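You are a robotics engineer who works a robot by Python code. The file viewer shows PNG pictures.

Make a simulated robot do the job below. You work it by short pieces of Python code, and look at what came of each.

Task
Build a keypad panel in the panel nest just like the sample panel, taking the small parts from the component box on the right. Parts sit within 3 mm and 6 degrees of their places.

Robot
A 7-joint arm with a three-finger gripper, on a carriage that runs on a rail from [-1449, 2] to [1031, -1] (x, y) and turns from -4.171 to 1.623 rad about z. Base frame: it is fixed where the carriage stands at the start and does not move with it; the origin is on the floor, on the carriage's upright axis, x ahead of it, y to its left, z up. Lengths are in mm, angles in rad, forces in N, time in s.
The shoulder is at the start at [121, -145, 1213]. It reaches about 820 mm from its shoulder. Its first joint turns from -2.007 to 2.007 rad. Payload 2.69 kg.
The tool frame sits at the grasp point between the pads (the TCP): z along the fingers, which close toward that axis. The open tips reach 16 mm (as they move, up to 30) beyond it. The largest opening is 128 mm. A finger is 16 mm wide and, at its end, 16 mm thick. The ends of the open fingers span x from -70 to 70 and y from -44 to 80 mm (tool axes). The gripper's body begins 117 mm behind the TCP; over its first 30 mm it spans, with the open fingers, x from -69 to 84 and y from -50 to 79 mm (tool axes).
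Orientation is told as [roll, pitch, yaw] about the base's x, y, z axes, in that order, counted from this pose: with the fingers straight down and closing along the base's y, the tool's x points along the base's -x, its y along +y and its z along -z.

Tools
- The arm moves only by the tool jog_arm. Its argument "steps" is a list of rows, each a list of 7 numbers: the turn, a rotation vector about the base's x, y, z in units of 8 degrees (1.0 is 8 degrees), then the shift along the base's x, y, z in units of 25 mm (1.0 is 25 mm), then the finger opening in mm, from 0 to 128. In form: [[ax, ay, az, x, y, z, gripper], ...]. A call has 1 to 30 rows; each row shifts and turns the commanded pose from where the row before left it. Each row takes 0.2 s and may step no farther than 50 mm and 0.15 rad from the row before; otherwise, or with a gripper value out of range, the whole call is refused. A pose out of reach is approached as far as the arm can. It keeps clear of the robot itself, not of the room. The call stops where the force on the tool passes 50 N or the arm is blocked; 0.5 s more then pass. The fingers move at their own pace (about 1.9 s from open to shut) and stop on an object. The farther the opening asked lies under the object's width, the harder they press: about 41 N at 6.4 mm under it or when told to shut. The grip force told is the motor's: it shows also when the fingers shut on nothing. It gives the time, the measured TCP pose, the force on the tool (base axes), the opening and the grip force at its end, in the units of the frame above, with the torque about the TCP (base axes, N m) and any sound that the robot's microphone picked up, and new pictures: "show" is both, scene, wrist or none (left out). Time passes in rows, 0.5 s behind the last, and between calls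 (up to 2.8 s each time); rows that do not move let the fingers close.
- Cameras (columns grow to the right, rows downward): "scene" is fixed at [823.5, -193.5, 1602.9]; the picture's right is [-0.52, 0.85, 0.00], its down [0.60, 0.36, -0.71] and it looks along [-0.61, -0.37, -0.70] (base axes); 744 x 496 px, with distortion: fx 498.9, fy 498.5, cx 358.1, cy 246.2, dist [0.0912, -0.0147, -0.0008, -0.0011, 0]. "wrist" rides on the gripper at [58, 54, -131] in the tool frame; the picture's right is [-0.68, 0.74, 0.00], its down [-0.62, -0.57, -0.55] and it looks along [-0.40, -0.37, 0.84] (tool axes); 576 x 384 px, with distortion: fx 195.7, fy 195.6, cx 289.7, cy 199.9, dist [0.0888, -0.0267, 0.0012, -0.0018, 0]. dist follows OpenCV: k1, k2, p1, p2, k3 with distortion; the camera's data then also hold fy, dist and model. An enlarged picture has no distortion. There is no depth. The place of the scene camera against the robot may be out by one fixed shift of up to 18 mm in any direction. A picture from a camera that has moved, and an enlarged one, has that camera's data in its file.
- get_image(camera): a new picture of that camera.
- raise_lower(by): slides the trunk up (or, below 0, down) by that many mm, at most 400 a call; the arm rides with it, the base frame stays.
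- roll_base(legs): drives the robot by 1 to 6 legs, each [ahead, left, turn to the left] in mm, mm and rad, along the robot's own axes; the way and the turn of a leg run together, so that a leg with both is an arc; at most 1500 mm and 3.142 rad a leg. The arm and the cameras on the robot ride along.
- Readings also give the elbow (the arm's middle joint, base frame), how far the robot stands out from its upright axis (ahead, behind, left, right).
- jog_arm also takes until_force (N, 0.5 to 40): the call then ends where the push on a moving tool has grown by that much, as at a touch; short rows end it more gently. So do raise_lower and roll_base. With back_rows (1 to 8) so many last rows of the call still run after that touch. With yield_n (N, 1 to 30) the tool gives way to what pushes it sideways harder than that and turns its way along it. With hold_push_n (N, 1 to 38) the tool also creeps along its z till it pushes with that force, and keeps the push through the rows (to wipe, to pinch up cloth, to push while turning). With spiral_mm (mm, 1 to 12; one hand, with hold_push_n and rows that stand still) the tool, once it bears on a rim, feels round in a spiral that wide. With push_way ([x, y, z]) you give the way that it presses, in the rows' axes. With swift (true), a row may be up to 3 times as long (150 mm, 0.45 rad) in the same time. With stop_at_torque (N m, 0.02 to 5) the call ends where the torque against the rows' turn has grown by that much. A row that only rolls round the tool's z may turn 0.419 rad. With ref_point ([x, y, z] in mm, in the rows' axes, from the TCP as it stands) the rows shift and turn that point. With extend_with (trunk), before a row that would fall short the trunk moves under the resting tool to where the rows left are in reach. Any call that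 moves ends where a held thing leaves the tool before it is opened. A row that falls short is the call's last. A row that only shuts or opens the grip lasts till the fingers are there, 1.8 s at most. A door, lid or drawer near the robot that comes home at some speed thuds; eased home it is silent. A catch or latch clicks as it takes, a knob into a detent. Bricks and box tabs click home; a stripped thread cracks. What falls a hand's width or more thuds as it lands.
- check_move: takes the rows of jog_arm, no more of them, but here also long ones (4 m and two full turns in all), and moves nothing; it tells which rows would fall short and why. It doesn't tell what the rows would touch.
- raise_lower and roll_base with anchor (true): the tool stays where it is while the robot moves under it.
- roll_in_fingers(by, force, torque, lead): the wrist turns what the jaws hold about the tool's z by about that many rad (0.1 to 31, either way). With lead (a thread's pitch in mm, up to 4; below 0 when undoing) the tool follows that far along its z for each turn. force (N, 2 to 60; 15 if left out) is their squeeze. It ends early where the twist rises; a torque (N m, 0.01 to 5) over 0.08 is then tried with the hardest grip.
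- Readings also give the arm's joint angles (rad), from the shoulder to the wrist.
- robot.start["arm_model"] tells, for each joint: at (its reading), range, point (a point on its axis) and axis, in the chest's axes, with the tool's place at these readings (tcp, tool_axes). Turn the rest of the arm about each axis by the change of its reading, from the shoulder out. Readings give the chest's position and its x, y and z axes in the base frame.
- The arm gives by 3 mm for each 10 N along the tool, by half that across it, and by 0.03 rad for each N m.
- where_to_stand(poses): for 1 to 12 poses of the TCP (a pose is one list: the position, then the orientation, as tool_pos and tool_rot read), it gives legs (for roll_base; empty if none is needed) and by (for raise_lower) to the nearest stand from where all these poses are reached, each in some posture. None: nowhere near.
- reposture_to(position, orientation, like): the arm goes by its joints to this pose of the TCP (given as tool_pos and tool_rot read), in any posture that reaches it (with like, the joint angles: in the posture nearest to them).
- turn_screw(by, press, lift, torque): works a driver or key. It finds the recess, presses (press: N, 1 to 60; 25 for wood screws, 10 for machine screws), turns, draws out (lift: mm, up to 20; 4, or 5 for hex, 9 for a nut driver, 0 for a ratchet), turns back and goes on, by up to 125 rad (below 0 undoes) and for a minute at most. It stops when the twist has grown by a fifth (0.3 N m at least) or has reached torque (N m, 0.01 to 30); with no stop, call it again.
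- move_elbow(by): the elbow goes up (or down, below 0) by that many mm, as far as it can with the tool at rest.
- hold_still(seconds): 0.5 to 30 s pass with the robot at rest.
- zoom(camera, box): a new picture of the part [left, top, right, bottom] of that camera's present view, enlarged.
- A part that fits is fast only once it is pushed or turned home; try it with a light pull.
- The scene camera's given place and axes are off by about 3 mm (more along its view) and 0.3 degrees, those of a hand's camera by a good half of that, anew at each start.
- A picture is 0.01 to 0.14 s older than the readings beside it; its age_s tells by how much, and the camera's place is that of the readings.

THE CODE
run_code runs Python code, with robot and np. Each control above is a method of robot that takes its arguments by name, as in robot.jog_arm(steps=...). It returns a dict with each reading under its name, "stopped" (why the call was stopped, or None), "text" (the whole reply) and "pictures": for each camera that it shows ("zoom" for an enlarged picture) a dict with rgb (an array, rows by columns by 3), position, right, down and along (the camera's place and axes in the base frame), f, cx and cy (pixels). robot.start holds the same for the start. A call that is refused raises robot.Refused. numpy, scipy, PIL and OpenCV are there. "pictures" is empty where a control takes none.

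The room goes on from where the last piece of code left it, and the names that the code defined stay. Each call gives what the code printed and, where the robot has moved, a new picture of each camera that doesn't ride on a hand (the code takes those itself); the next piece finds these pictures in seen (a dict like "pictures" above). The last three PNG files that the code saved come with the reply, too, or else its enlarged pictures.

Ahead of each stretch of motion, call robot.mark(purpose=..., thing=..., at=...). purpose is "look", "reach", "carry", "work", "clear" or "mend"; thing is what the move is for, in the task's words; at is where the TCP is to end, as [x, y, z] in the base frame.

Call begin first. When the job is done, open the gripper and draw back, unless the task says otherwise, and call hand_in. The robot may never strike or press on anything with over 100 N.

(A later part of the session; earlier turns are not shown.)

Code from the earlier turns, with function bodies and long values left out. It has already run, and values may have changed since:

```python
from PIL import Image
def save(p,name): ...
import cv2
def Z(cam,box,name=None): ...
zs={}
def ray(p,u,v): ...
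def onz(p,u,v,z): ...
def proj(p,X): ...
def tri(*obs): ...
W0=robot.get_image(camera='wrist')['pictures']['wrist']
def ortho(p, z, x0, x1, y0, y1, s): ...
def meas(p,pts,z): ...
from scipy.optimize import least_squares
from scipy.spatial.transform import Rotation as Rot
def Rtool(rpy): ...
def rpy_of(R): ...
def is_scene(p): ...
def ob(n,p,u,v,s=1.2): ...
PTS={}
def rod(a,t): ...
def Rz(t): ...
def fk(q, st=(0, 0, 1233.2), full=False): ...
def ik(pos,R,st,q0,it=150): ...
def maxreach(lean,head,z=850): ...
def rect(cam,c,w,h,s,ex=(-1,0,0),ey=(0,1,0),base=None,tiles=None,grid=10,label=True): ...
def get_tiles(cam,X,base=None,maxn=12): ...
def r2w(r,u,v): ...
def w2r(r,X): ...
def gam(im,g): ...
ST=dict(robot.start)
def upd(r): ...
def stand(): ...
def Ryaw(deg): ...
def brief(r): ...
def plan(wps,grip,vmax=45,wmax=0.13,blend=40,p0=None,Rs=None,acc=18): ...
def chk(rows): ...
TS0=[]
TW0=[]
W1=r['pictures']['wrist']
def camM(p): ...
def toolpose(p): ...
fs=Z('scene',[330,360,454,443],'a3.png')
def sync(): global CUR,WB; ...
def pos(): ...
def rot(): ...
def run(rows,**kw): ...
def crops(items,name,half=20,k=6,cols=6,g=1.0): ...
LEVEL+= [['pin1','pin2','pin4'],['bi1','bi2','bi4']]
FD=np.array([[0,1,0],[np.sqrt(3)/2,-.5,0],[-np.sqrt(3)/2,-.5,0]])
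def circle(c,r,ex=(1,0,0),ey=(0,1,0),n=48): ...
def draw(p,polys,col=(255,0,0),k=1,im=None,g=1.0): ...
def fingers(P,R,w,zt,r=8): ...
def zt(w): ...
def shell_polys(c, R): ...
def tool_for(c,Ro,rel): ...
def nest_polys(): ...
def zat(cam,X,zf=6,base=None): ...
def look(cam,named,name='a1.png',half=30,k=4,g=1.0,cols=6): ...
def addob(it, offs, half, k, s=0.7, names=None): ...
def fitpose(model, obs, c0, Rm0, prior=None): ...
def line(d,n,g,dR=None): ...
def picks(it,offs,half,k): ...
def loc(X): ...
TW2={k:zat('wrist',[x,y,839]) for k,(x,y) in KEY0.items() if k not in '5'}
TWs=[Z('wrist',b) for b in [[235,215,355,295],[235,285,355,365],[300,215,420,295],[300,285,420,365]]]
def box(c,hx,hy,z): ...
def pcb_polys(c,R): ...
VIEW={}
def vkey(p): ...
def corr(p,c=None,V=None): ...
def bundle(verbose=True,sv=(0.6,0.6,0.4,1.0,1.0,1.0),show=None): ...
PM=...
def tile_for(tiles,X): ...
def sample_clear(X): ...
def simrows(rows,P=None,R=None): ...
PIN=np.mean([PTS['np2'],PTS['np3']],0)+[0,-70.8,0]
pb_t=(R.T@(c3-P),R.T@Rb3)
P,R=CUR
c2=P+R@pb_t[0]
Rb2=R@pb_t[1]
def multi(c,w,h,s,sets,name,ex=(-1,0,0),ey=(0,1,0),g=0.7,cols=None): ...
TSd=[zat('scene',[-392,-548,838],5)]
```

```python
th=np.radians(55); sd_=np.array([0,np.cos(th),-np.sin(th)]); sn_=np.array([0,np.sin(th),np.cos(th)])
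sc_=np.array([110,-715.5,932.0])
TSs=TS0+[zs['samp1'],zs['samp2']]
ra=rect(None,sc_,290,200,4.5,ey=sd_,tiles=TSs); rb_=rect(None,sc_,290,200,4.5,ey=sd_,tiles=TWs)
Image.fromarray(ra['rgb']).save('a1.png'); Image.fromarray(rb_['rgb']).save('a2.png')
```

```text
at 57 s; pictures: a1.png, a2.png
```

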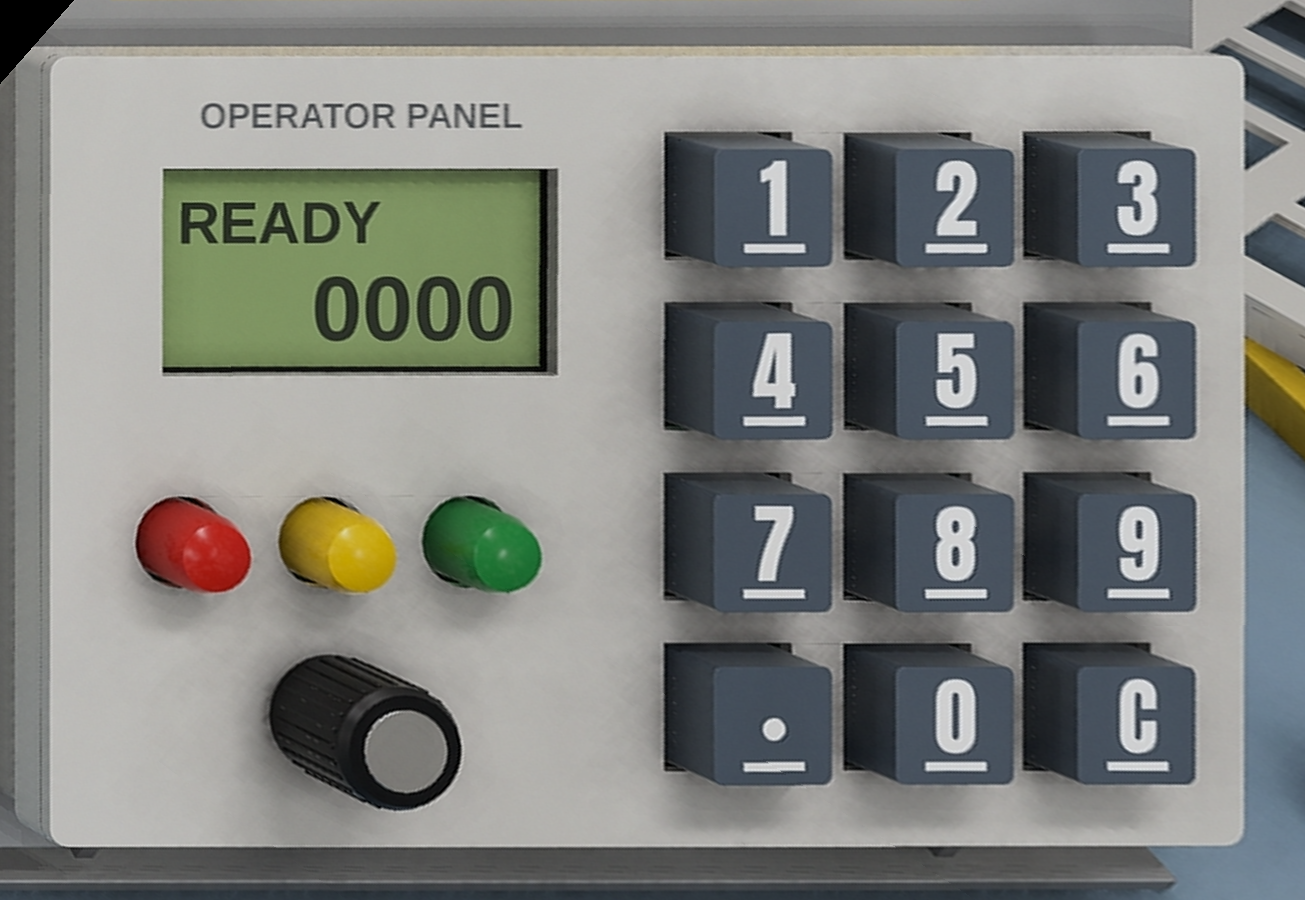

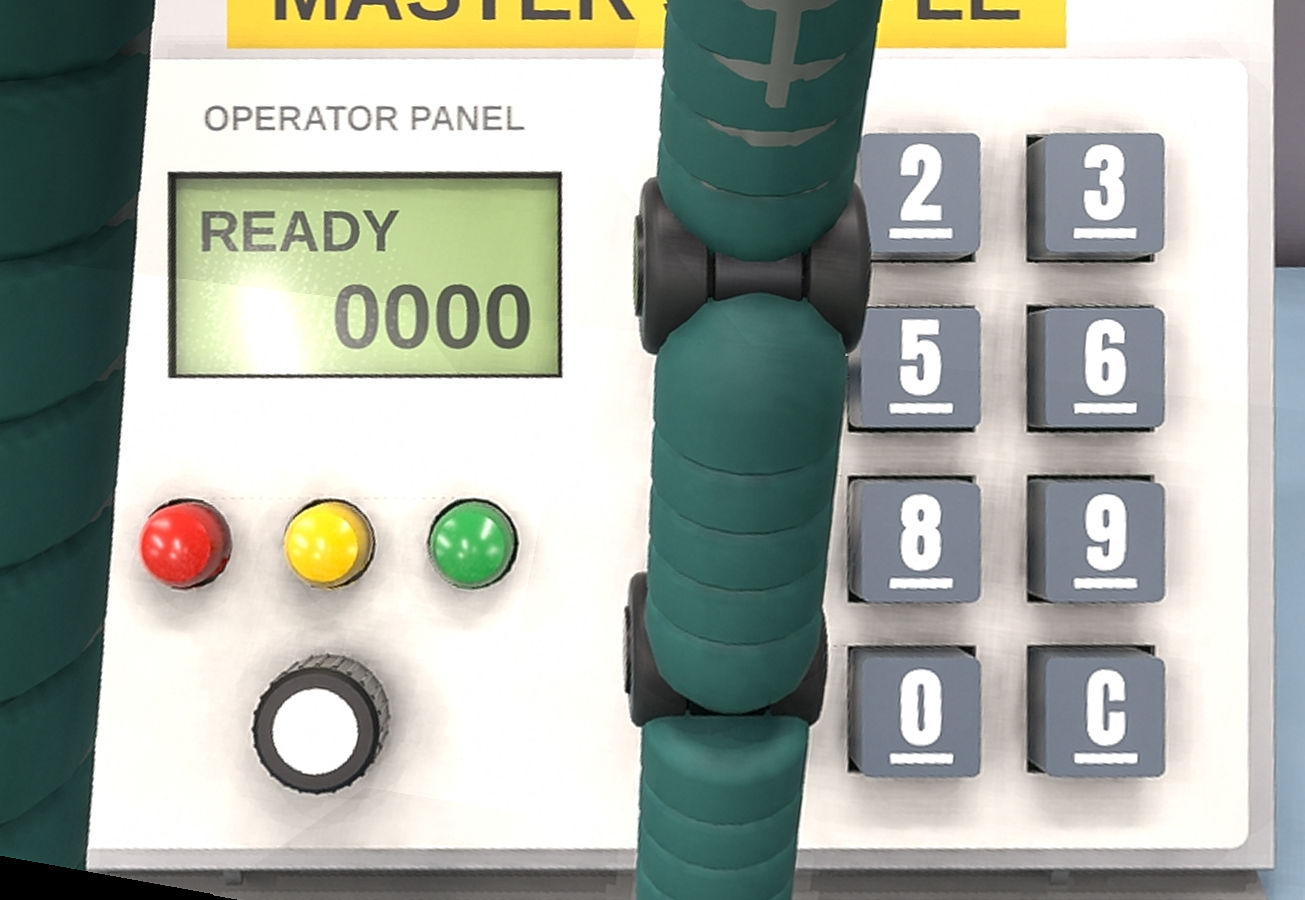

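```python
def fing3(P,R,w,z,rho=2.0,r=7.9):
    L=[]
    for d in FD:
        for a in [0,45,90]:
            a=np.radians(a); L.append(P+circle(d*(w/2+8)+[0,0,z-rho+rho*np.sin(a)],r-rho+rho*np.cos(a))@R.T)
    return L
def cropk(im,u,v,h,k): return im[max(0,int((v-h)*k)):int((v+h)*k),max(0,int((u-h)*k)):int((u+h)*k)]
def fincheck(items,name):
    out=[]
    for p,P,R,w,z,idx in items:
        im=draw(p,fing3(P,R,w,z),k=4,g=0.7)
        for i in idx:
            u,v=proj(corr(p),P+R@(FD[i]*(w/2+8)+[0,0,z]))[0]; c=cropk(im,u,v,45,4); o=np.zeros((360,360,3),np.uint8); o[:c.shape[0],:c.shape[1]]=c[:360,:360]; out.append(o)
    while len(out)%4: out.append(np.zeros_like(out[0]))
    Image.fromarray(np.vstack([np.hstack(out[i:i+4]) for i in range(0,len(out),4)])).save(name)
P,R=CUR
fs2=zat('scene',P+[0,0,-25]); fw=Z('wrist',[225,125,365,218])
P1,R1=toolpose(W1); P0,R0_=toolpose(W0)
fincheck([(zs['f1'],P0,R0_,128,16.5,[0,1,2]),(fs,P1,R1,50,28.5,[0,2]),(fs2,P,R,58,27.8,[0,1,2]),(fw,P,R,58,27.8,[0,1,2])],'a1.png')
```

```text
at 57 s; pictures: a1.png
```

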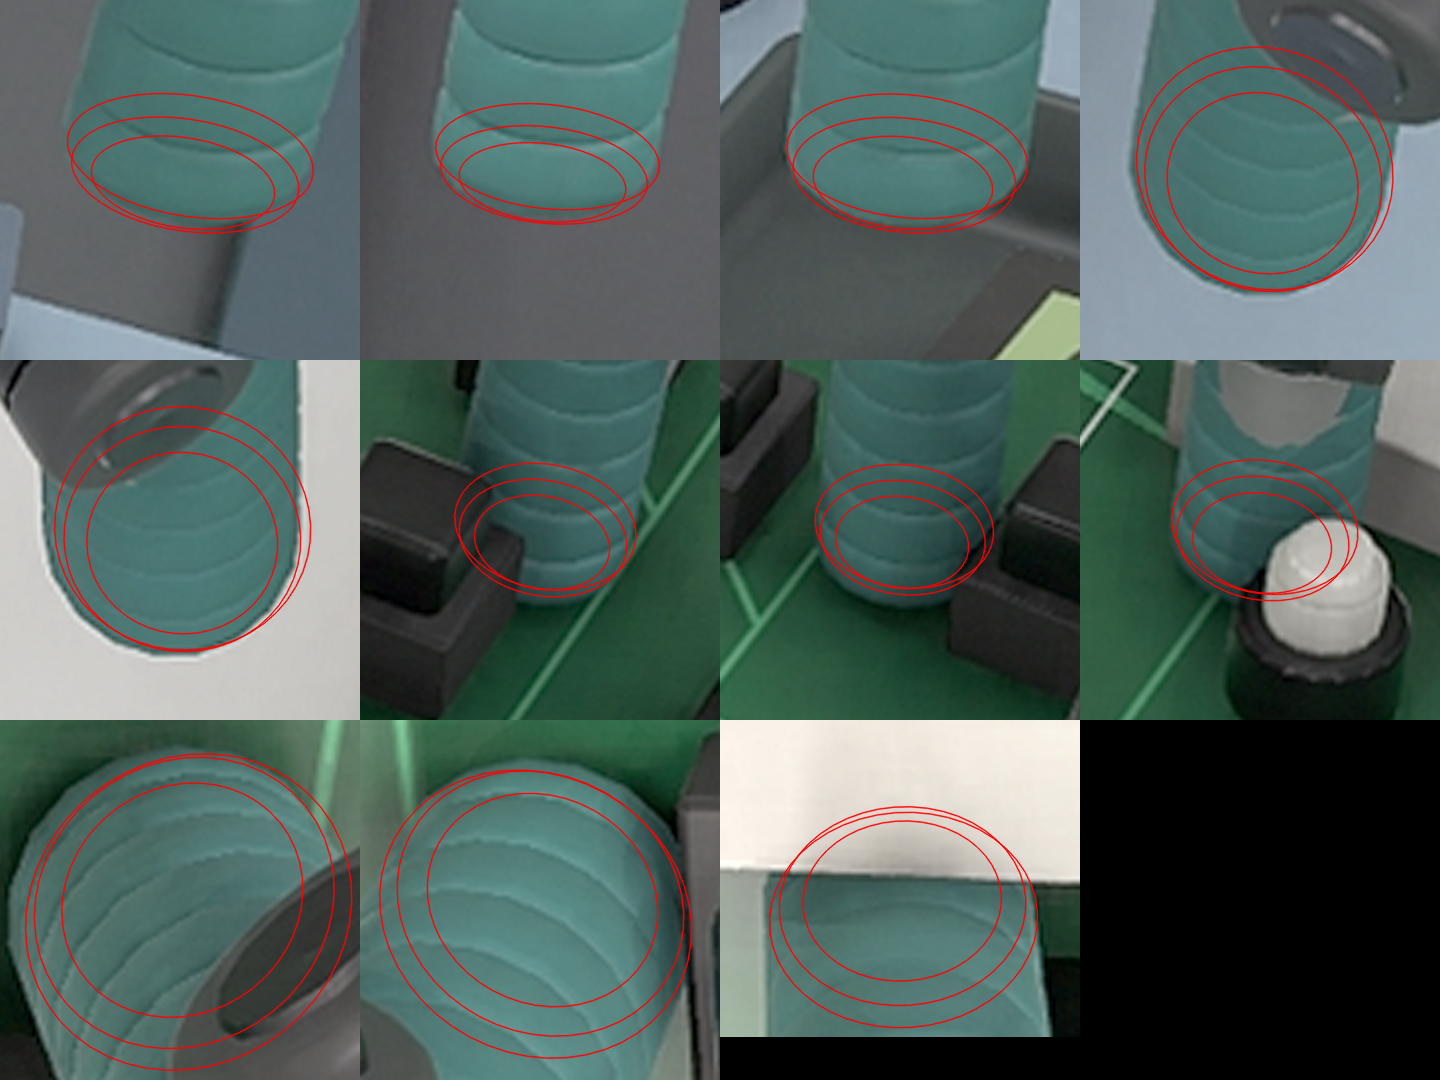

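```python
def zt(w): return 30-0.00119*(w-20.2)**2
robot.mark(purpose='clear',thing='circuit board in the shell',at=[95.0,-475.0,955.0])
rows=line([0,-1.2,0],1,63,Rz(np.radians(-2)))+line([0,0,0],1,63)
P,R=simrows(rows)[-1]
rows+=plan([(P+[0,0,26],None),(P+[-10,-35,65],Ryaw(30))],[63,94],p0=P,Rs=R,vmax=25,acc=7,blend=8)
r=run(rows)
PC=np.array([110.7,-457.9,859.4])
Image.fromarray(draw(WB,pcb_polys(PC,np.eye(3))+nest_polys(),k=2)).save('a1.png')
```

```text
t 59.1 stop None pos [92.3, -491.2, 955.0] rot [ 0.23  0.11 29.56] F [-0.7, 0.1, 0.4] T [-0.05, 0.01, -0.03] w 94.0 g 0.1 
 q [-0.021, -0.056, 0.328, 2.271, -0.169, 0.634, -2.171] base [71.5, -1.9, -1.569] chest 1157.3
 >> joints allow a turn about the tool's z of: [5.585, -0.873]
 true [  91.32 -490.85  954.85] [ 0.28  0.11 29.67]
at 59 s; pictures: scene, a1.png
```

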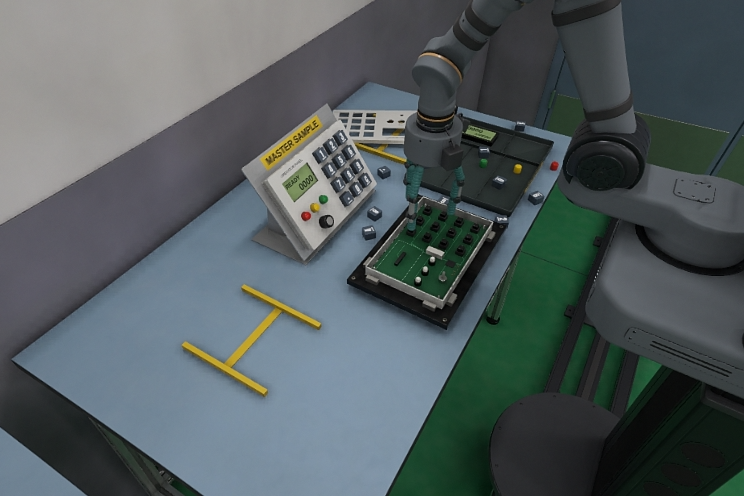

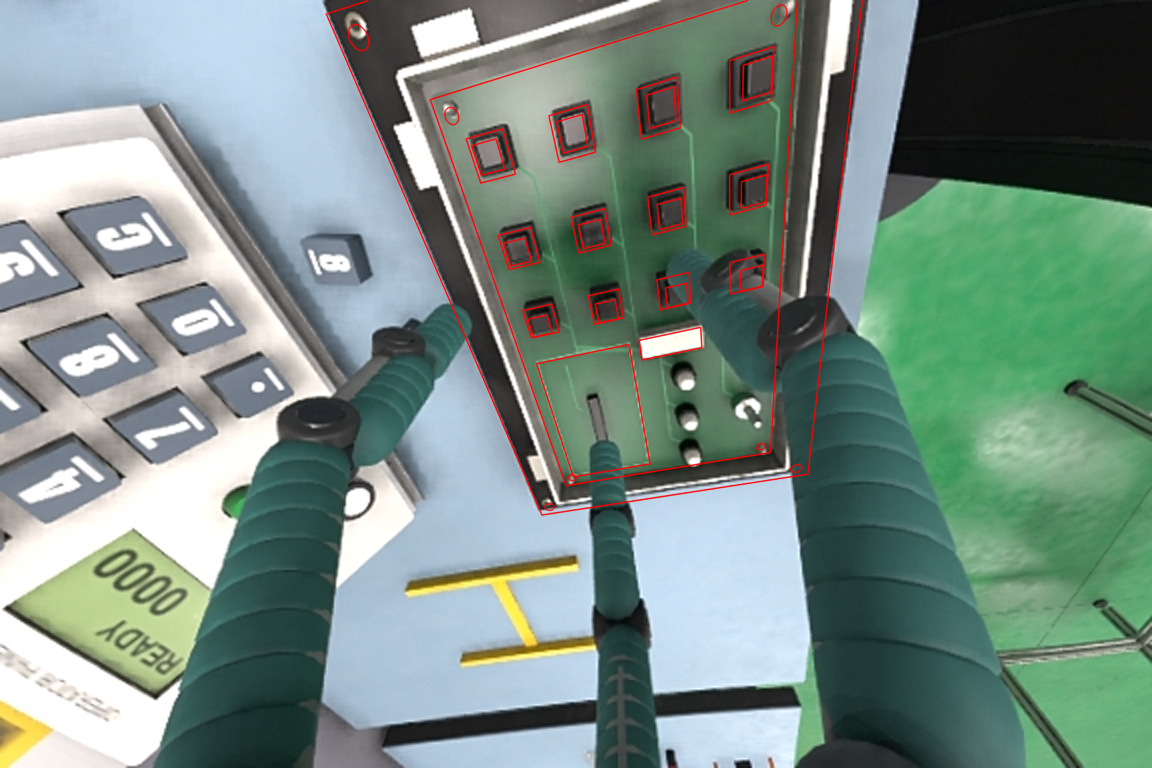

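```python
NC=np.mean([PTS[n] for n in ['ns1','ns2','ns3','ns4']],0)-[0,0,1.4]; NA=0.0; RN=np.eye(3); print(NC)
it3=look('wrist',[('ns1',PTS['ns1']),('ns4',PTS['ns4']),('np1',PIN+[-115.85,-70.85,0]),('np4',PIN+[115.85,-70.85,0]),('np2',PTS['np2']),('np3',PTS['np3'])],'a3.png',half=50,k=3,cols=3,g=0.8)
rw=rect('wrist',PC,290,200,4.5,base=WB); TWN=rw['tiles']; Image.fromarray(gam(rw['rgb'],0.7)).save('a1.png')
rs_=rect('scene',PC,290,200,4.5); TSN=rs_['tiles']; Image.fromarray(gam(rs_['rgb'],0.6)).save('a2.png')
```

```text
[ 110.36 -458.66  849.93]
at 59 s; pictures: a3.png, a1.png, a2.png
```

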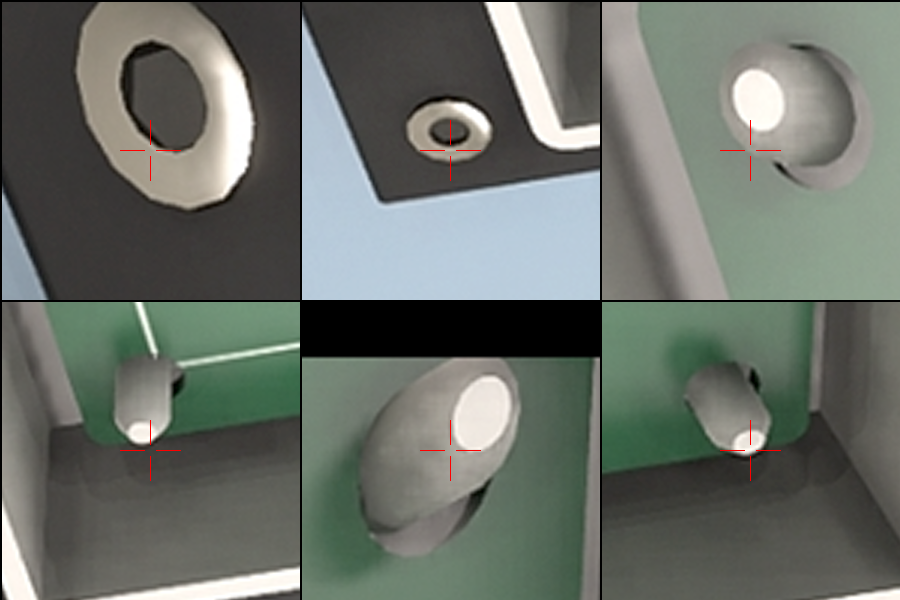

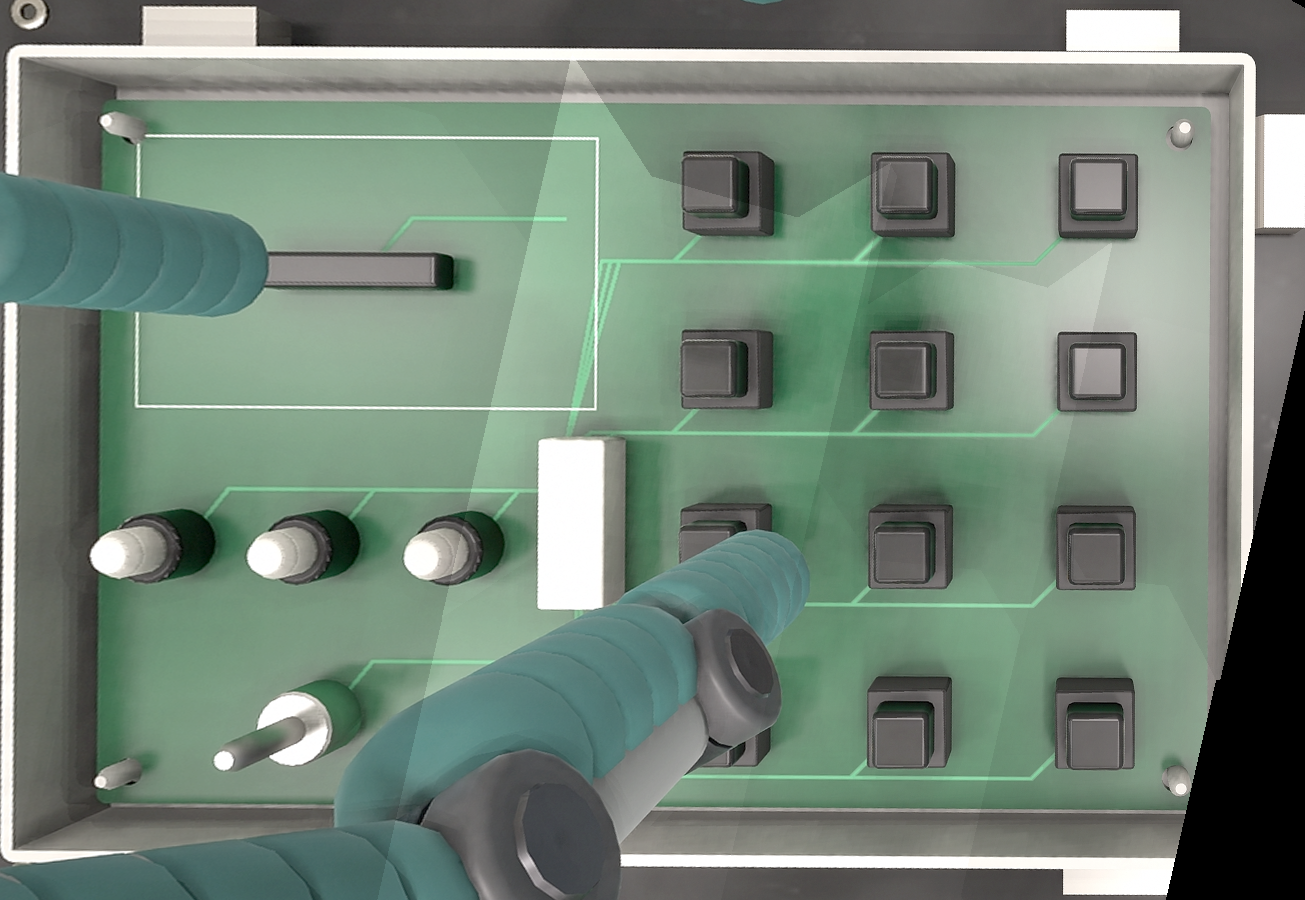

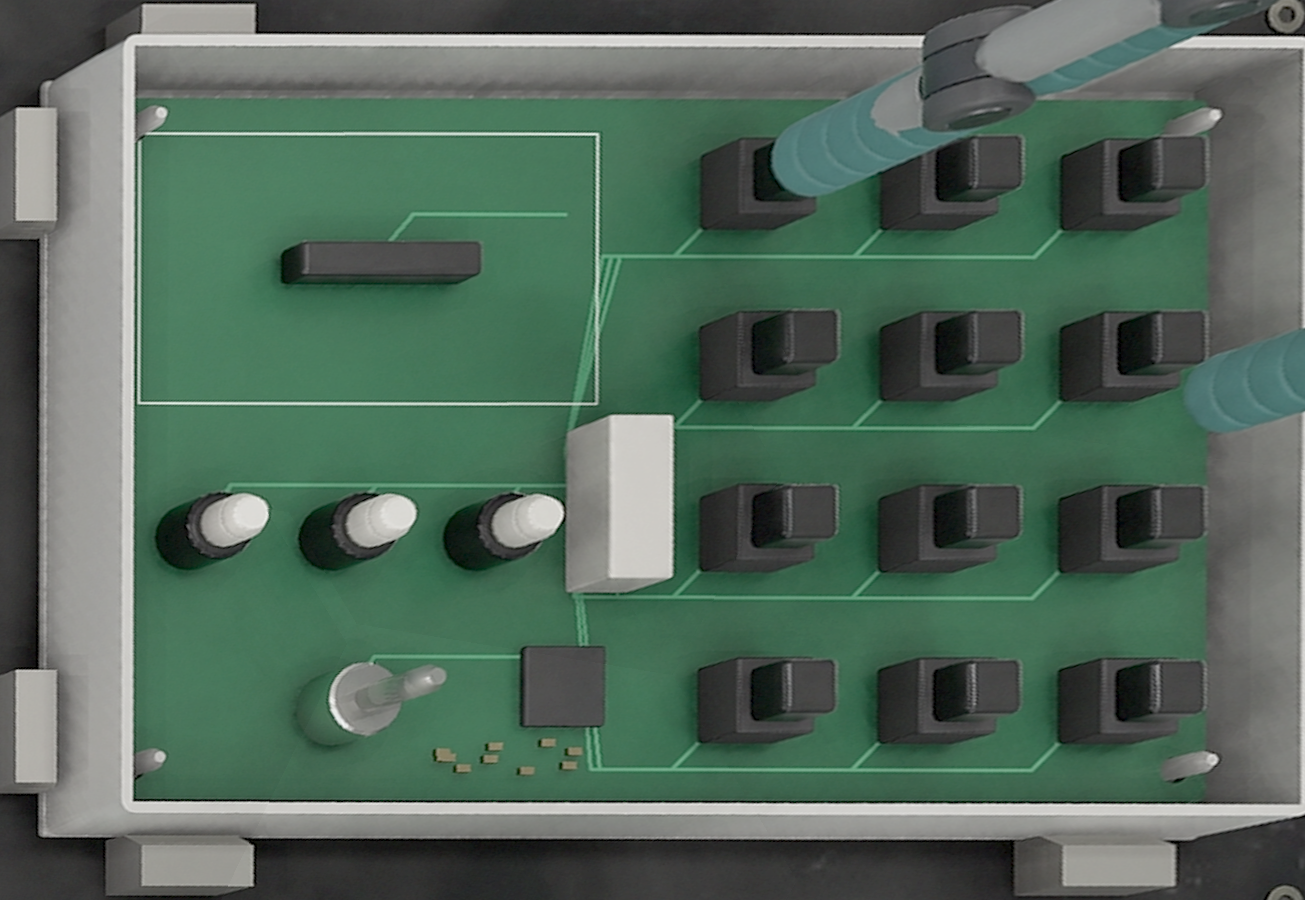

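```python
addob(it3,[(163,96),(449,130),(759,100),(141,432),(481,413),(749,442)],50,3,names=['ns1','ns4','nq1','nq4','nq2','nq3'])
for n,(u,v) in dict(nq1=(1214,115),nq4=(160,114),nq2=(1211,761),nq3=(158,756)).items(): ob(n,*tile_for(TSN,r2w(rs_,u,v)),1.0)
LEVEL.append(['nq1','nq2','nq3','nq4'])
bundle(show=['ns','np','nq'],sv=(0.8,0.8,0.6,1.5,1.5,2.0))
dC=np.array([-389.5,-547.8,837.8])
gD=dC+[12.2,0,0]   # single finger on the +x side
gD=dC+np.array([-12.2,0,0]); gD[2]=dC[2]-4.5+zt(81)
robot.mark(purpose='reach',thing='display',at=[float(v) for v in gD])
r=upd(robot.roll_base(legs=[[0,-304,0]])); brief(r); sync(); print(pos())
rows=plan([(gD+[0,0,60],Ryaw(30)),(gD+[0,0,30],None)],94,blend=30,vmax=40,acc=14); chk(rows); r=run(rows)
Image.fromarray(cv2.resize(WB['rgb'],None,fx=2,fy=2)).save('a1.png')
```

```text
cal [ 1.83 -7.17 -2.68 -1.88 -2.32  0.73 -1.33 -0.76  2.24 -2.16  0.86  0.17] 
sd  [1.48 1.73 1.68 1.18 1.59 1.27 0.64 0.9  1.   1.4  1.29 1.56] cost 13.574376817797976
view (np.float64(-85.4), np.float64(-372.9), np.float64(1267.5)) [-0.54 -0.    0.05 -0.05  0.46 -0.57]
view (np.float64(432.0), np.float64(-302.0), np.float64(1050.7)) [-0.06 -0.26  0.37 -0.27 -0.32 -0.87]
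view (np.float64(54.6), np.float64(-323.8), np.float64(1034.5)) [-0.01  0.04 -0.5   0.76 -0.51 -0.61]
view (np.float64(128.5), np.float64(-393.8), np.float64(1170.4)) [ 0.68  0.19 -0.09 -0.22 -0.27  2.5 ]
view (np.float64(469.0), np.float64(-682.4), np.float64(1027.4)) [-0.2   0.14  0.01  0.17  0.57 -1.15]
view (np.float64(22.9), np.float64(-456.0), np.float64(1043.7)) [-0.25  0.29 -0.38  0.64  0.71 -0.1 ]
view (np.float64(14.8), np.float64(-473.5), np.float64(1086.2)) [ 1.1  -0.47  0.24 -1.06 -0.36  2.6 ]
np2 [  -5.2  -387.01  867.29] [[0.2, 0.1], [0.0, 0.1]]
np3 [ 226.48 -387.24  867.28] [[-0.2, -0.1], [-0.0, -0.1]]
nq1 [  -5.39 -528.59  867.3 ] [[0.0, 0.0], [-0.0, -0.0]]
nq2 [  -4.9  -386.66  867.26] [[0.0, 0.0], [0.1, -0.4]]
nq3 [ 226.91 -387.67  867.36] [[-0.2, -0.1], [0.4, 0.4]]
nq4 [ 226.13 -529.38  867.28] [[0.3, -0.1], [-0.9, -0.7]]
ns1 [ -39.78 -558.27  851.24] [[0.1, -0.4], [0.2, -0.4], [0.2, -0.1], [-0.2, 0.0]]
ns2 [ -39.64 -358.61  851.17] [[0.5, -0.4], [0.0, -0.2], [0.1, 0.0]]
ns3 [ 259.84 -358.81  851.17] [[0.2, 0.0], [-0.1, -0.1], [-0.0, -0.0], [-0.0, 0.1]]
ns4 [ 259.83 -558.62  851.12] [[-1.1, -0.3], [0.0, -0.3], [-0.1, 0.1], [0.1, -0.2], [0.1, 0.2]]
t 61.0 stop None pos [-217.8, -491.3, 955.5] rot [ 0.11  0.   29.56] F [-0.4, 0.0, 0.0] T [0.0, -0.07, 0.0] w 94.0 g 0.1 
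 q [-0.019, -0.056, 0.325, 2.271, -0.166, 0.635, -2.178] base [-235.0, -4.0, -1.579] chest 1156.0
[-218.69 -491.27  955.58]
9 rows: every row is in reach
t 63.2 stop None pos [-398.6, -549.3, 886.4] rot [ 0.4   0.17 30.08] F [0.0, -0.4, 0.5] T [-0.05, 0.01, 0.0] w 94.0 g 0.0 
 q [0.311, 0.0, 0.703, 1.915, -0.173, 0.609, -2.555] base [-235.5, -4.0, -1.579] chest 1156.2
 >> joints allow a turn about the tool's z of: [5.934, -0.524]
 true [-400.04 -549.13  887.96] [ 0.35  0.22 30.2 ]
at 63 s; pictures: scene, a1.png
```

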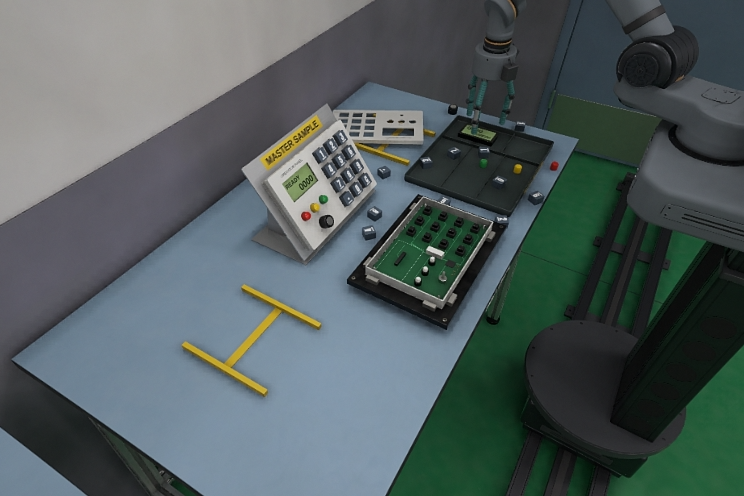

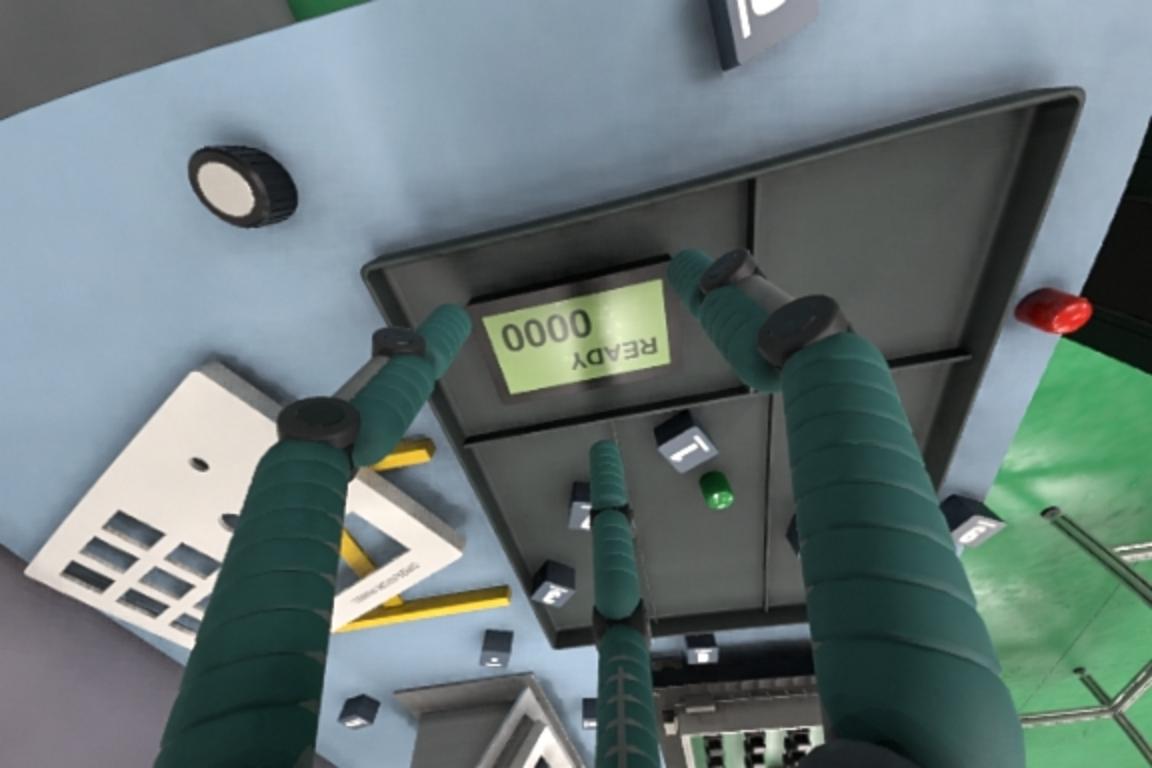

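```python
TSd=[zat('scene',[-392,-548,838],6)]
rwd=rect('wrist',[-390,-548,838],100,130,4,base=WB); TW5=rwd['tiles']
rs=multi([-390,-548,838],100,130,4.5,[TS0,[TW2['disp']],TW5],'a1.png')
TW5c=[Z('wrist',b) for b in [[140,320,236,384],[195,320,291,384],[5,235,101,299],[45,180,141,244],[50,255,146,319],[150,235,246,299],[75,60,171,124]]]
Image.fromarray(np.vstack([np.hstack([TW5c[0]['rgb'],TW5c[1]['rgb']]),np.hstack([TW5c[2]['rgb'],TW5c[3]['rgb']])])).save('a2.png')
```

```text
at 63 s; pictures: a1.png, a2.png
```

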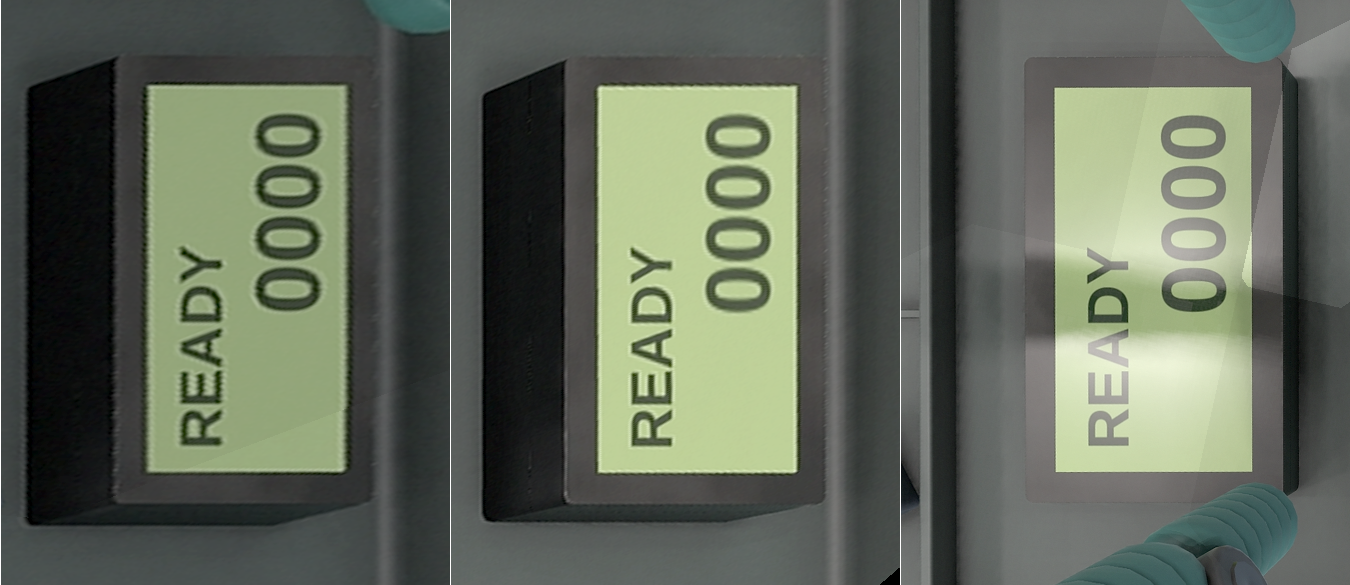

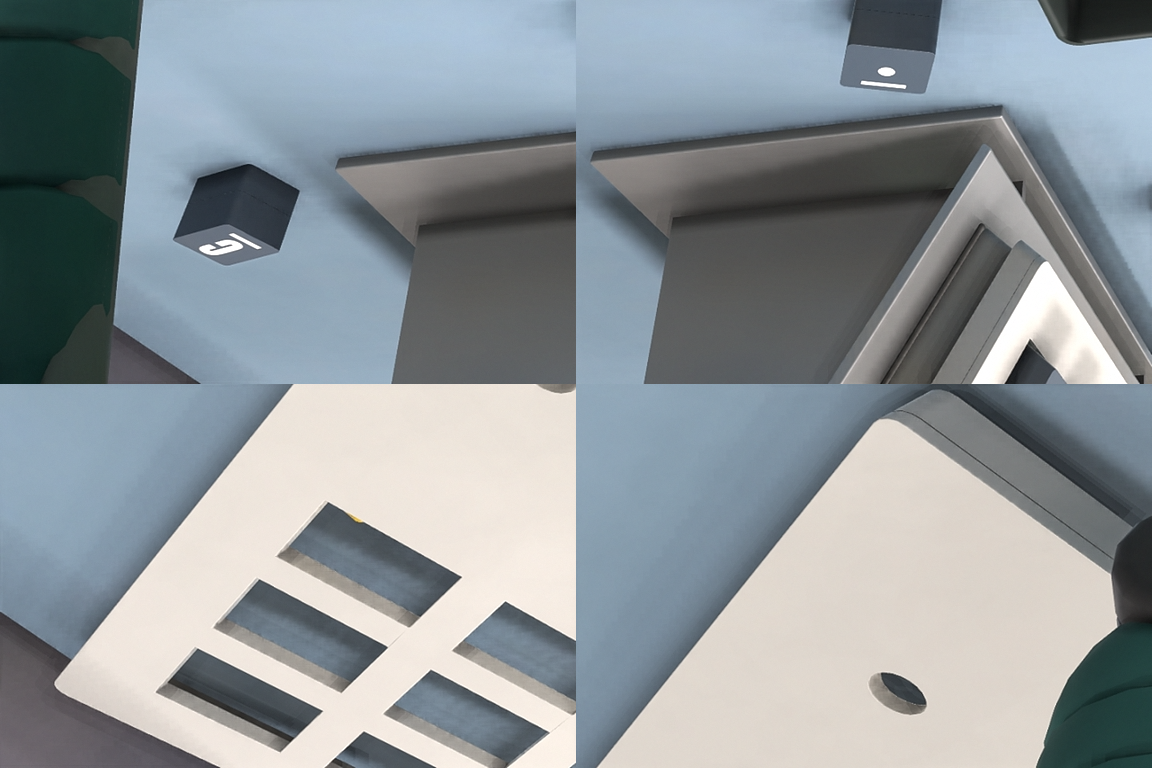

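```python
def obr(n,r,u,v,s=1.0): ob(n,*tile_for(r['tiles'],r2w(r,u,v)),s)
for r_,pts in zip(rs,[[(147,85.3),(347,85.3),(346.5,471.2),(146.5,471.2)],[(148,86),(347.5,86),(347.5,472.5),(147.5,472.5)],[(154.5,87),(351.5,87),(352,471.5),(155.5,471.5)]]):
    for i,(u,v) in enumerate(pts): obr('dg%d'%i,r_,u,v,1.2)
LEVEL.append(['dg0','dg1','dg2','dg3'])
ob('cvk',TW5c[3],897.5-576,693-384,1.0)
bundle(show=['dg','cv'],sv=(0.8,0.8,0.6,1.5,1.5,2.0))
dC=np.mean([PTS['dg%d'%i] for i in range(4)],0); dd_=PTS['dg2']-PTS['dg1']+PTS['dg3']-PTS['dg0']; da=np.degrees(np.arctan2(dd_[1],dd_[0])); print(dC,da,np.linalg.norm(dd_)/2,np.linalg.norm(PTS['dg1']-PTS['dg0']))
def truepose():
    v=VIEW.get(vkey(WB),np.zeros(6)); P,R=CUR; dR=Rot.from_rotvec(v[3:]*1e-3).as_matrix(); c=WB['position']
    return c+v[:3]+dR@(P-c),dR@R
print(truepose()[0],pos())
```

```text
cal [ 1.9  -7.52 -2.31 -2.28 -2.01  0.8  -1.36 -0.73  2.27 -2.06  0.93  0.44] 
sd  [1.41 1.43 1.62 1.08 1.25 1.1  0.62 0.88 0.99 1.34 1.22 1.35] cost 14.382873553137145
view (np.float64(-85.4), np.float64(-372.9), np.float64(1267.5)) [-0.6   0.03  0.04 -0.01  0.52 -0.75]
view (np.float64(432.0), np.float64(-302.0), np.float64(1050.7)) [-0.01 -0.28  0.4  -0.31 -0.43 -0.85]
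view (np.float64(54.6), np.float64(-323.8), np.float64(1034.5)) [-0.05  0.08 -0.56  0.8  -0.48 -0.61]
view (np.float64(128.5), np.float64(-393.8), np.float64(1170.4)) [ 0.53  0.21 -0.14 -0.18 -0.49  2.67]
view (np.float64(469.0), np.float64(-682.4), np.float64(1027.4)) [-0.16  0.09 -0.03  0.22  0.51 -1.02]
view (np.float64(22.9), np.float64(-456.0), np.float64(1043.7)) [-0.27  0.3  -0.44  0.59  0.78 -0.03]
view (np.float64(14.8), np.float64(-473.5), np.float64(1086.2)) [ 1.06 -0.43  0.2  -1.07 -0.33  2.53]
view (np.float64(-476.4), np.float64(-532.5), np.float64(1019.5)) [ 0.07 -0.07  0.19 -0.16 -0.2  -0.13]
cvg [-319.48 -790.63  839.24] [[-0.0, -0.0], [0.1, -0.1]]
cvk [-367.01 -778.64  838.46] [[-0.1, 0.4], [-0.4, -0.2], [-0.0, 0.1]]
cvr [-347.03 -732.84  841.65] [[-0.6, 0.4], [0.2, 0.2], [-0.2, 0.0]]
cvy [-333.11 -761.44  840.71] [[0.0, 0.0], [-0.0, 0.0]]
dg0 [-373.78 -594.02  837.24] [[0.1, -0.1], [-0.1, -0.0], [-0.1, 0.1]]
dg1 [-417.85 -593.95  837.3 ] [[-0.1, 0.2], [0.3, -0.1], [0.0, -0.2]]
dg2 [-417.92 -508.08  837.29] [[0.2, 0.1], [0.4, 0.1], [0.1, -0.1]]
dg3 [-373.92 -508.12  837.2 ] [[0.5, -0.2], [-0.3, 0.3], [-0.1, 0.3]]
[-395.87 -551.04  837.26] 90.07042458308673 85.88465399866377 44.07239897662218
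[-399.94 -549.23  888.17] [-400.04 -549.13  887.96]
at 63 s; pictures: none, as the robot has not moved
```

```python
gD=dC+np.array([-12.17,0,0]); gD[2]=dC[2]-4.3+zt(81.3); yD=da-60
r=run(plan([(gD+[0,0,10],Ryaw(yD)),(gD,None)],90,vmax=12,acc=6,blend=6),until_force=8)
print(pos()-gD)
```

```text
t 65.0 stop None pos [-406.7, -549.4, 858.1] rot [-0.11  0.11 30.08] F [-0.3, 0.3, 0.0] T [0.03, 0.01, 0.0] w 90.0 g 0.0 
 q [0.325, 0.003, 0.789, 1.904, -0.134, 0.515, -2.559] base [-235.5, -4.0, -1.579] chest 1156.1
 >> joints allow a turn about the tool's z of: [5.934, -0.524]
 true [-408.15 -549.95  857.82] [-0.06  0.24 30.07]
[-0.11  1.09 -0.69]
at 65 s; pictures: scene
```

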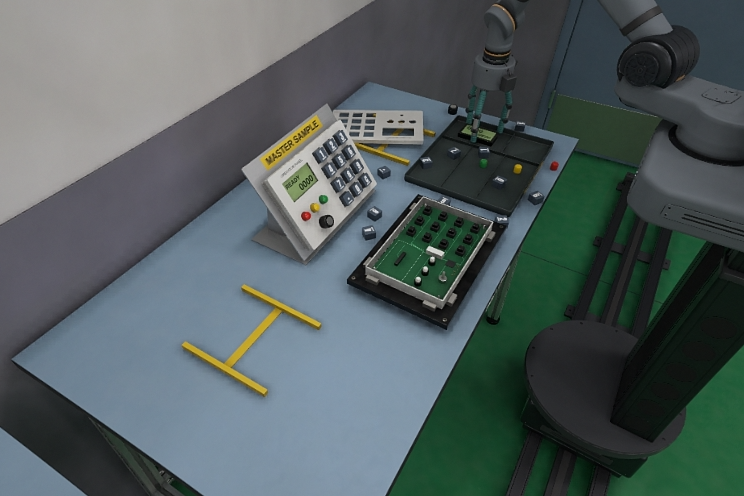

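```python
r=run(line([0,-0.5,0.6],1,77)+line([0,0,0],3,77))
print(pos()-gD)
P,R=CUR
fs3=zat('scene',dC); im=draw(fs3,fing3(P,R,ST['width'],zt(ST['width']))+[dC+box((0,0),28.5,49.5,0),dC+box((0,0),22,43,0)],k=2,g=0.6); Image.fromarray(im[200:800,300:1200]).save('a1.png')
fw=zat('wrist',dC,3.2); im=draw(fw,fing3(P,R,ST['width'],zt(ST['width']))+[dC+box((0,0),28.5,49.5,0),dC+box((0,0),22,43,0)],k=2,g=0.7); Image.fromarray(im).save('a2.png')
```

```text
t 66.3 stop None pos [-407.4, -548.8, 860.0] rot [-0.06 -0.17 30.08] F [-0.2, -0.1, 1.1] T [-0.08, -0.01, -0.01] w 81.3 g 22.9 
 q [0.328, 0.002, 0.787, 1.897, -0.127, 0.529, -2.574] base [-235.5, -4.0, -1.579] chest 1156.1
 >> mean force: [-0.05, -0.23, 0.52] | joints allow a turn about the tool's z of: [5.934, -0.524]
 true [-408.99 -550.83  860.46] [-0.21 -0.15 30.11]
[-0.95  0.21  1.94]
at 66 s; pictures: scene, a1.png, a2.png
```

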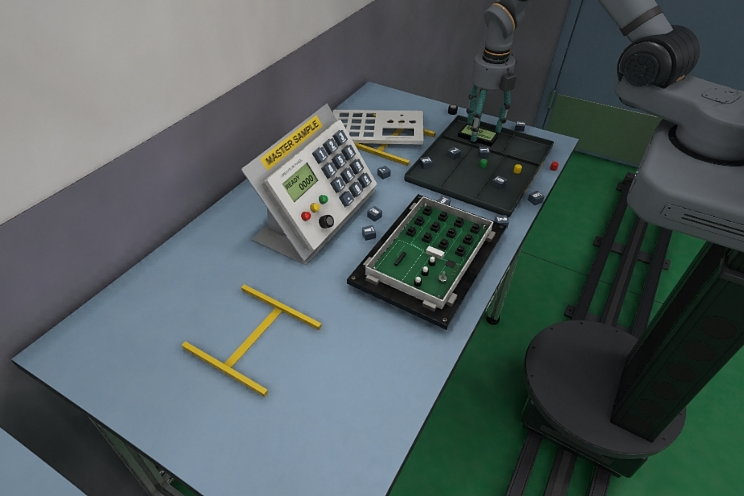

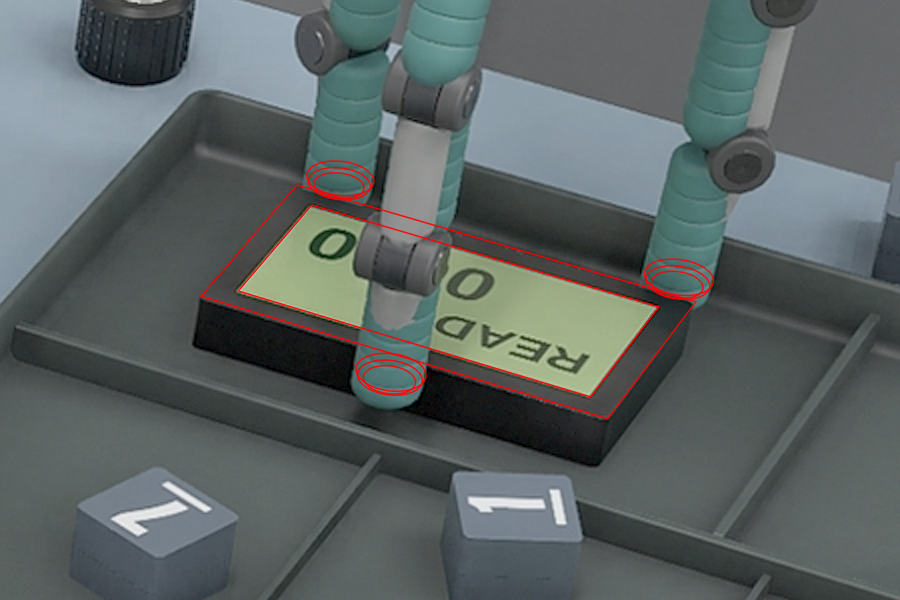

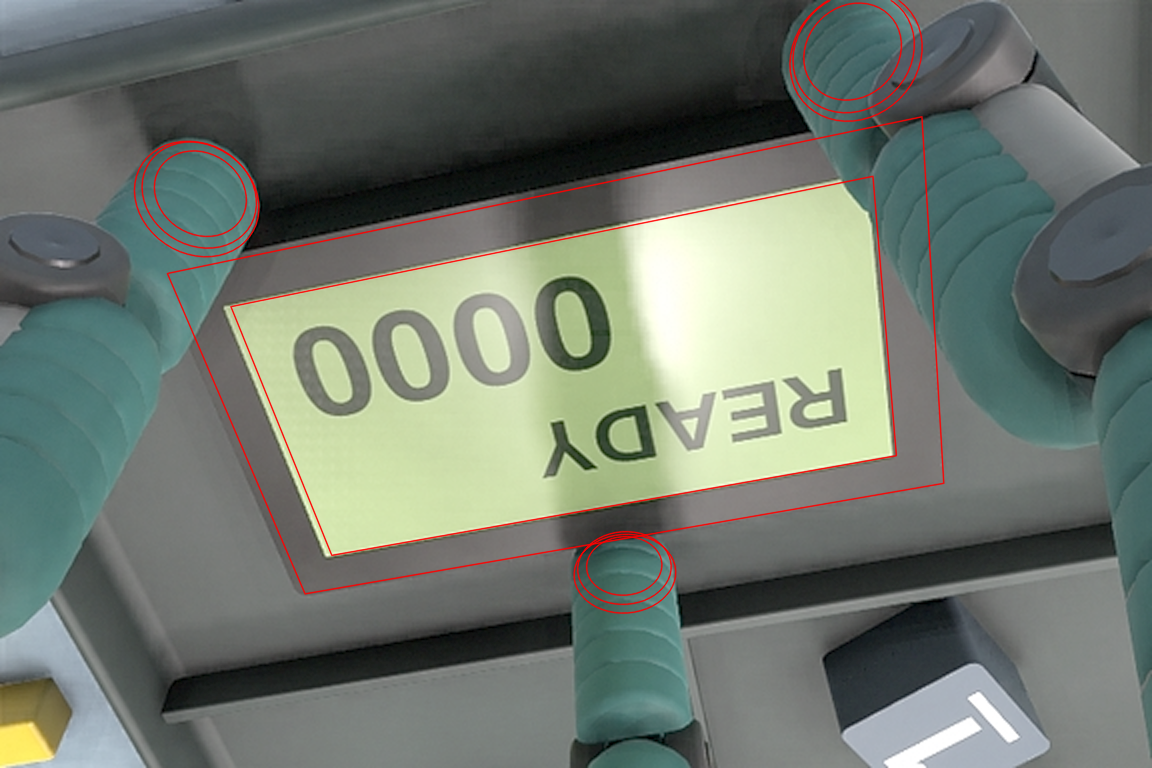

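```python
DM={'dg0':np.array([-43,-22,0.]),'dg1':np.array([-43,22,0.]),'dg2':np.array([43,22,0.]),'dg3':np.array([43,-22,0.])}
RD=Rz(np.radians(da))
def edgefit(tiles,segs,c0,R0m,search=2.0,prior=(3,3,3,3,3,3),chan=None,verbose=True,iters=3,step=1.5,minc=12,ret=False):
    """segs: (p0,p1,outward normal, sign) in the part's frame; sign +1: brighter inside, -1: darker inside, 0: any"""
    c,R=np.array(c0,float),R0m
    G=[(t,corr(t),cv2.GaussianBlur((t['rgb'].astype(np.float32)@np.array(chan if chan is not None else [1/3]*3,np.float32)),(0,0),0.8)) for t in tiles]
    from scipy.ndimage import map_coordinates
    x=np.zeros(6)
    for it_ in range(iters):
        M=[]; sr=search if it_==0 else max(0.8,search/(it_+1)); ss=np.arange(-sr,sr+1e-6,0.05)
        for p0,p1,nrm,sg in segs:
            p0,p1,nrm=np.array(p0,float),np.array(p1,float),np.array(nrm,float); L=np.linalg.norm(p1-p0); n=max(1,int(L/step))
            for f in (np.arange(n)+0.5)/n:
                m=p0+f*(p1-p0); X=c+(m+ss[:,None]*nrm)@R.T; done=set()
                for t,q,g in G:
                    key='s' if is_scene(t) else vkey(t)
                    if key in done: continue
                    uv=proj(q,X); H,W=g.shape
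                    if uv.min()<3 or uv[:,0].max()>W-4 or uv[:,1].max()>H-4: continue
                    done.add(key)
                    rgb=t['rgb'][np.round(uv[:,1]).astype(int),np.round(uv[:,0]).astype(int)].astype(float)
                    teal=(rgb[:,1]-rgb[:,0]>0.22*rgb[:,1]+4)&(rgb[:,2]-rgb[:,0]>0.18*rgb[:,1]+3)&(rgb[:,1]>=rgb[:,2]-4)
                    if teal.mean()>0.1: continue
                    pr=map_coordinates(g,[uv[:,1],uv[:,0]],order=1); d=np.gradient(pr); d=np.abs(d) if sg==0 else -sg*d
                    d=np.convolve(d,np.ones(5),'same'); k=int(np.argmax(d))
                    if k<3 or k>len(d)-4 or abs(pr[max(0,k-10)]-pr[min(len(d)-1,k+10)])<minc: continue
                    w=np.clip(d[k-3:k+4],0,None); s0=(w*ss[k-3:k+4]).sum()/w.sum()
                    e=proj(q,c+R@(m+s0*nrm))[0]; tt=proj(q,c+R@(m+s0*nrm+(p1-p0)/L*0.5))[0]-e; nn=np.array([-tt[1],tt[0]])/np.linalg.norm(tt)
                    M.append((q,m,e,nn))
        if len(M)<8: print('too few edges',len(M)); break
        grp={}
        for q,m,e,nn in M: grp.setdefault(id(q),(q,[]))[1].append(np.r_[m,e,nn])
        grp=[(q,np.array(a)) for q,a in grp.values()]
        def res(x):
            Rr=Rot.from_rotvec(np.radians(x[3:])).as_matrix()@R0m
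            return np.concatenate([((proj(q,c0+x[:3]+a[:,:3]@Rr.T)-a[:,3:5])*a[:,5:7]).sum(1)/1.5 for q,a in grp]+[x/np.array(prior)])
        s=least_squares(res,x,loss='cauchy'); x=s.x; c=c0+x[:3]; R=Rot.from_rotvec(np.radians(x[3:])).as_matrix()@R0m
    if verbose and len(M)>=8: print('edgefit n',len(M),'med res px',round(float(np.median(np.abs(s.fun[:-6]))*1.5),2),'c',c,'rpy',np.degrees(Rot.from_matrix(R).as_euler('xyz')),'sd',np.sqrt(np.diag(np.linalg.inv(s.jac.T@s.jac))))
    return c,R
def rectsegs(cx,cy,hx,hy,z,sg,m=1.5):
    return [((cx-hx+m,cy-hy,z),(cx+hx-m,cy-hy,z),(0,-1,0),sg),((cx-hx+m,cy+hy,z),(cx+hx-m,cy+hy,z),(0,1,0),sg),((cx-hx,cy-hy+m,z),(cx-hx,cy+hy-m,z),(-1,0,0),sg),((cx+hx,cy-hy+m,z),(cx+hx,cy+hy-m,z),(1,0,0),sg)]
DSEG=rectsegs(0,0,43,22,0,1)
print('hover view'); edgefit(TW5,DSEG,dC,RD)
print('now'); TW6=get_tiles('wrist',dC+np.array([[x,y,0] for x in np.linspace(-25,25,9) for y in np.linspace(-46,46,15)]),WB)
c6,R6=edgefit(TW6,DSEG,dC,RD)
print('scene now'); edgefit([fs3],DSEG,dC,RD,prior=(3,3,0.01,0.01,0.01,3))
P,R=CUR; d_t=(R.T@(c6-P),R.T@R6); print(d_t[0], 'depth',zt(81.3)-d_t[0][2])
```

```text
hover view
edgefit n 164 med res px 0.03 c [-395.61 -551.03  836.89] rpy [-0.19  0.38 90.  ] sd [0.07 0.06 0.16 0.32 0.19 0.13]
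now
edgefit n 158 med res px 0.01 c [-396.41 -551.73  837.97] rpy [-0.36 -0.09 90.19] sd [0.08 0.06 0.13 0.25 0.13 0.14]
scene now
edgefit n 138 med res px 0.18 c [-395.45 -551.31  837.26] rpy [-0.   -0.   90.16] sd [0.15 0.11 0.01 0.01 0.01 0.27]
[-10.37  -7.01  22.54] depth 3.014957507883345
at 66 s; pictures: 328_zoom.png, 329_zoom.png, 330_zoom.png
```

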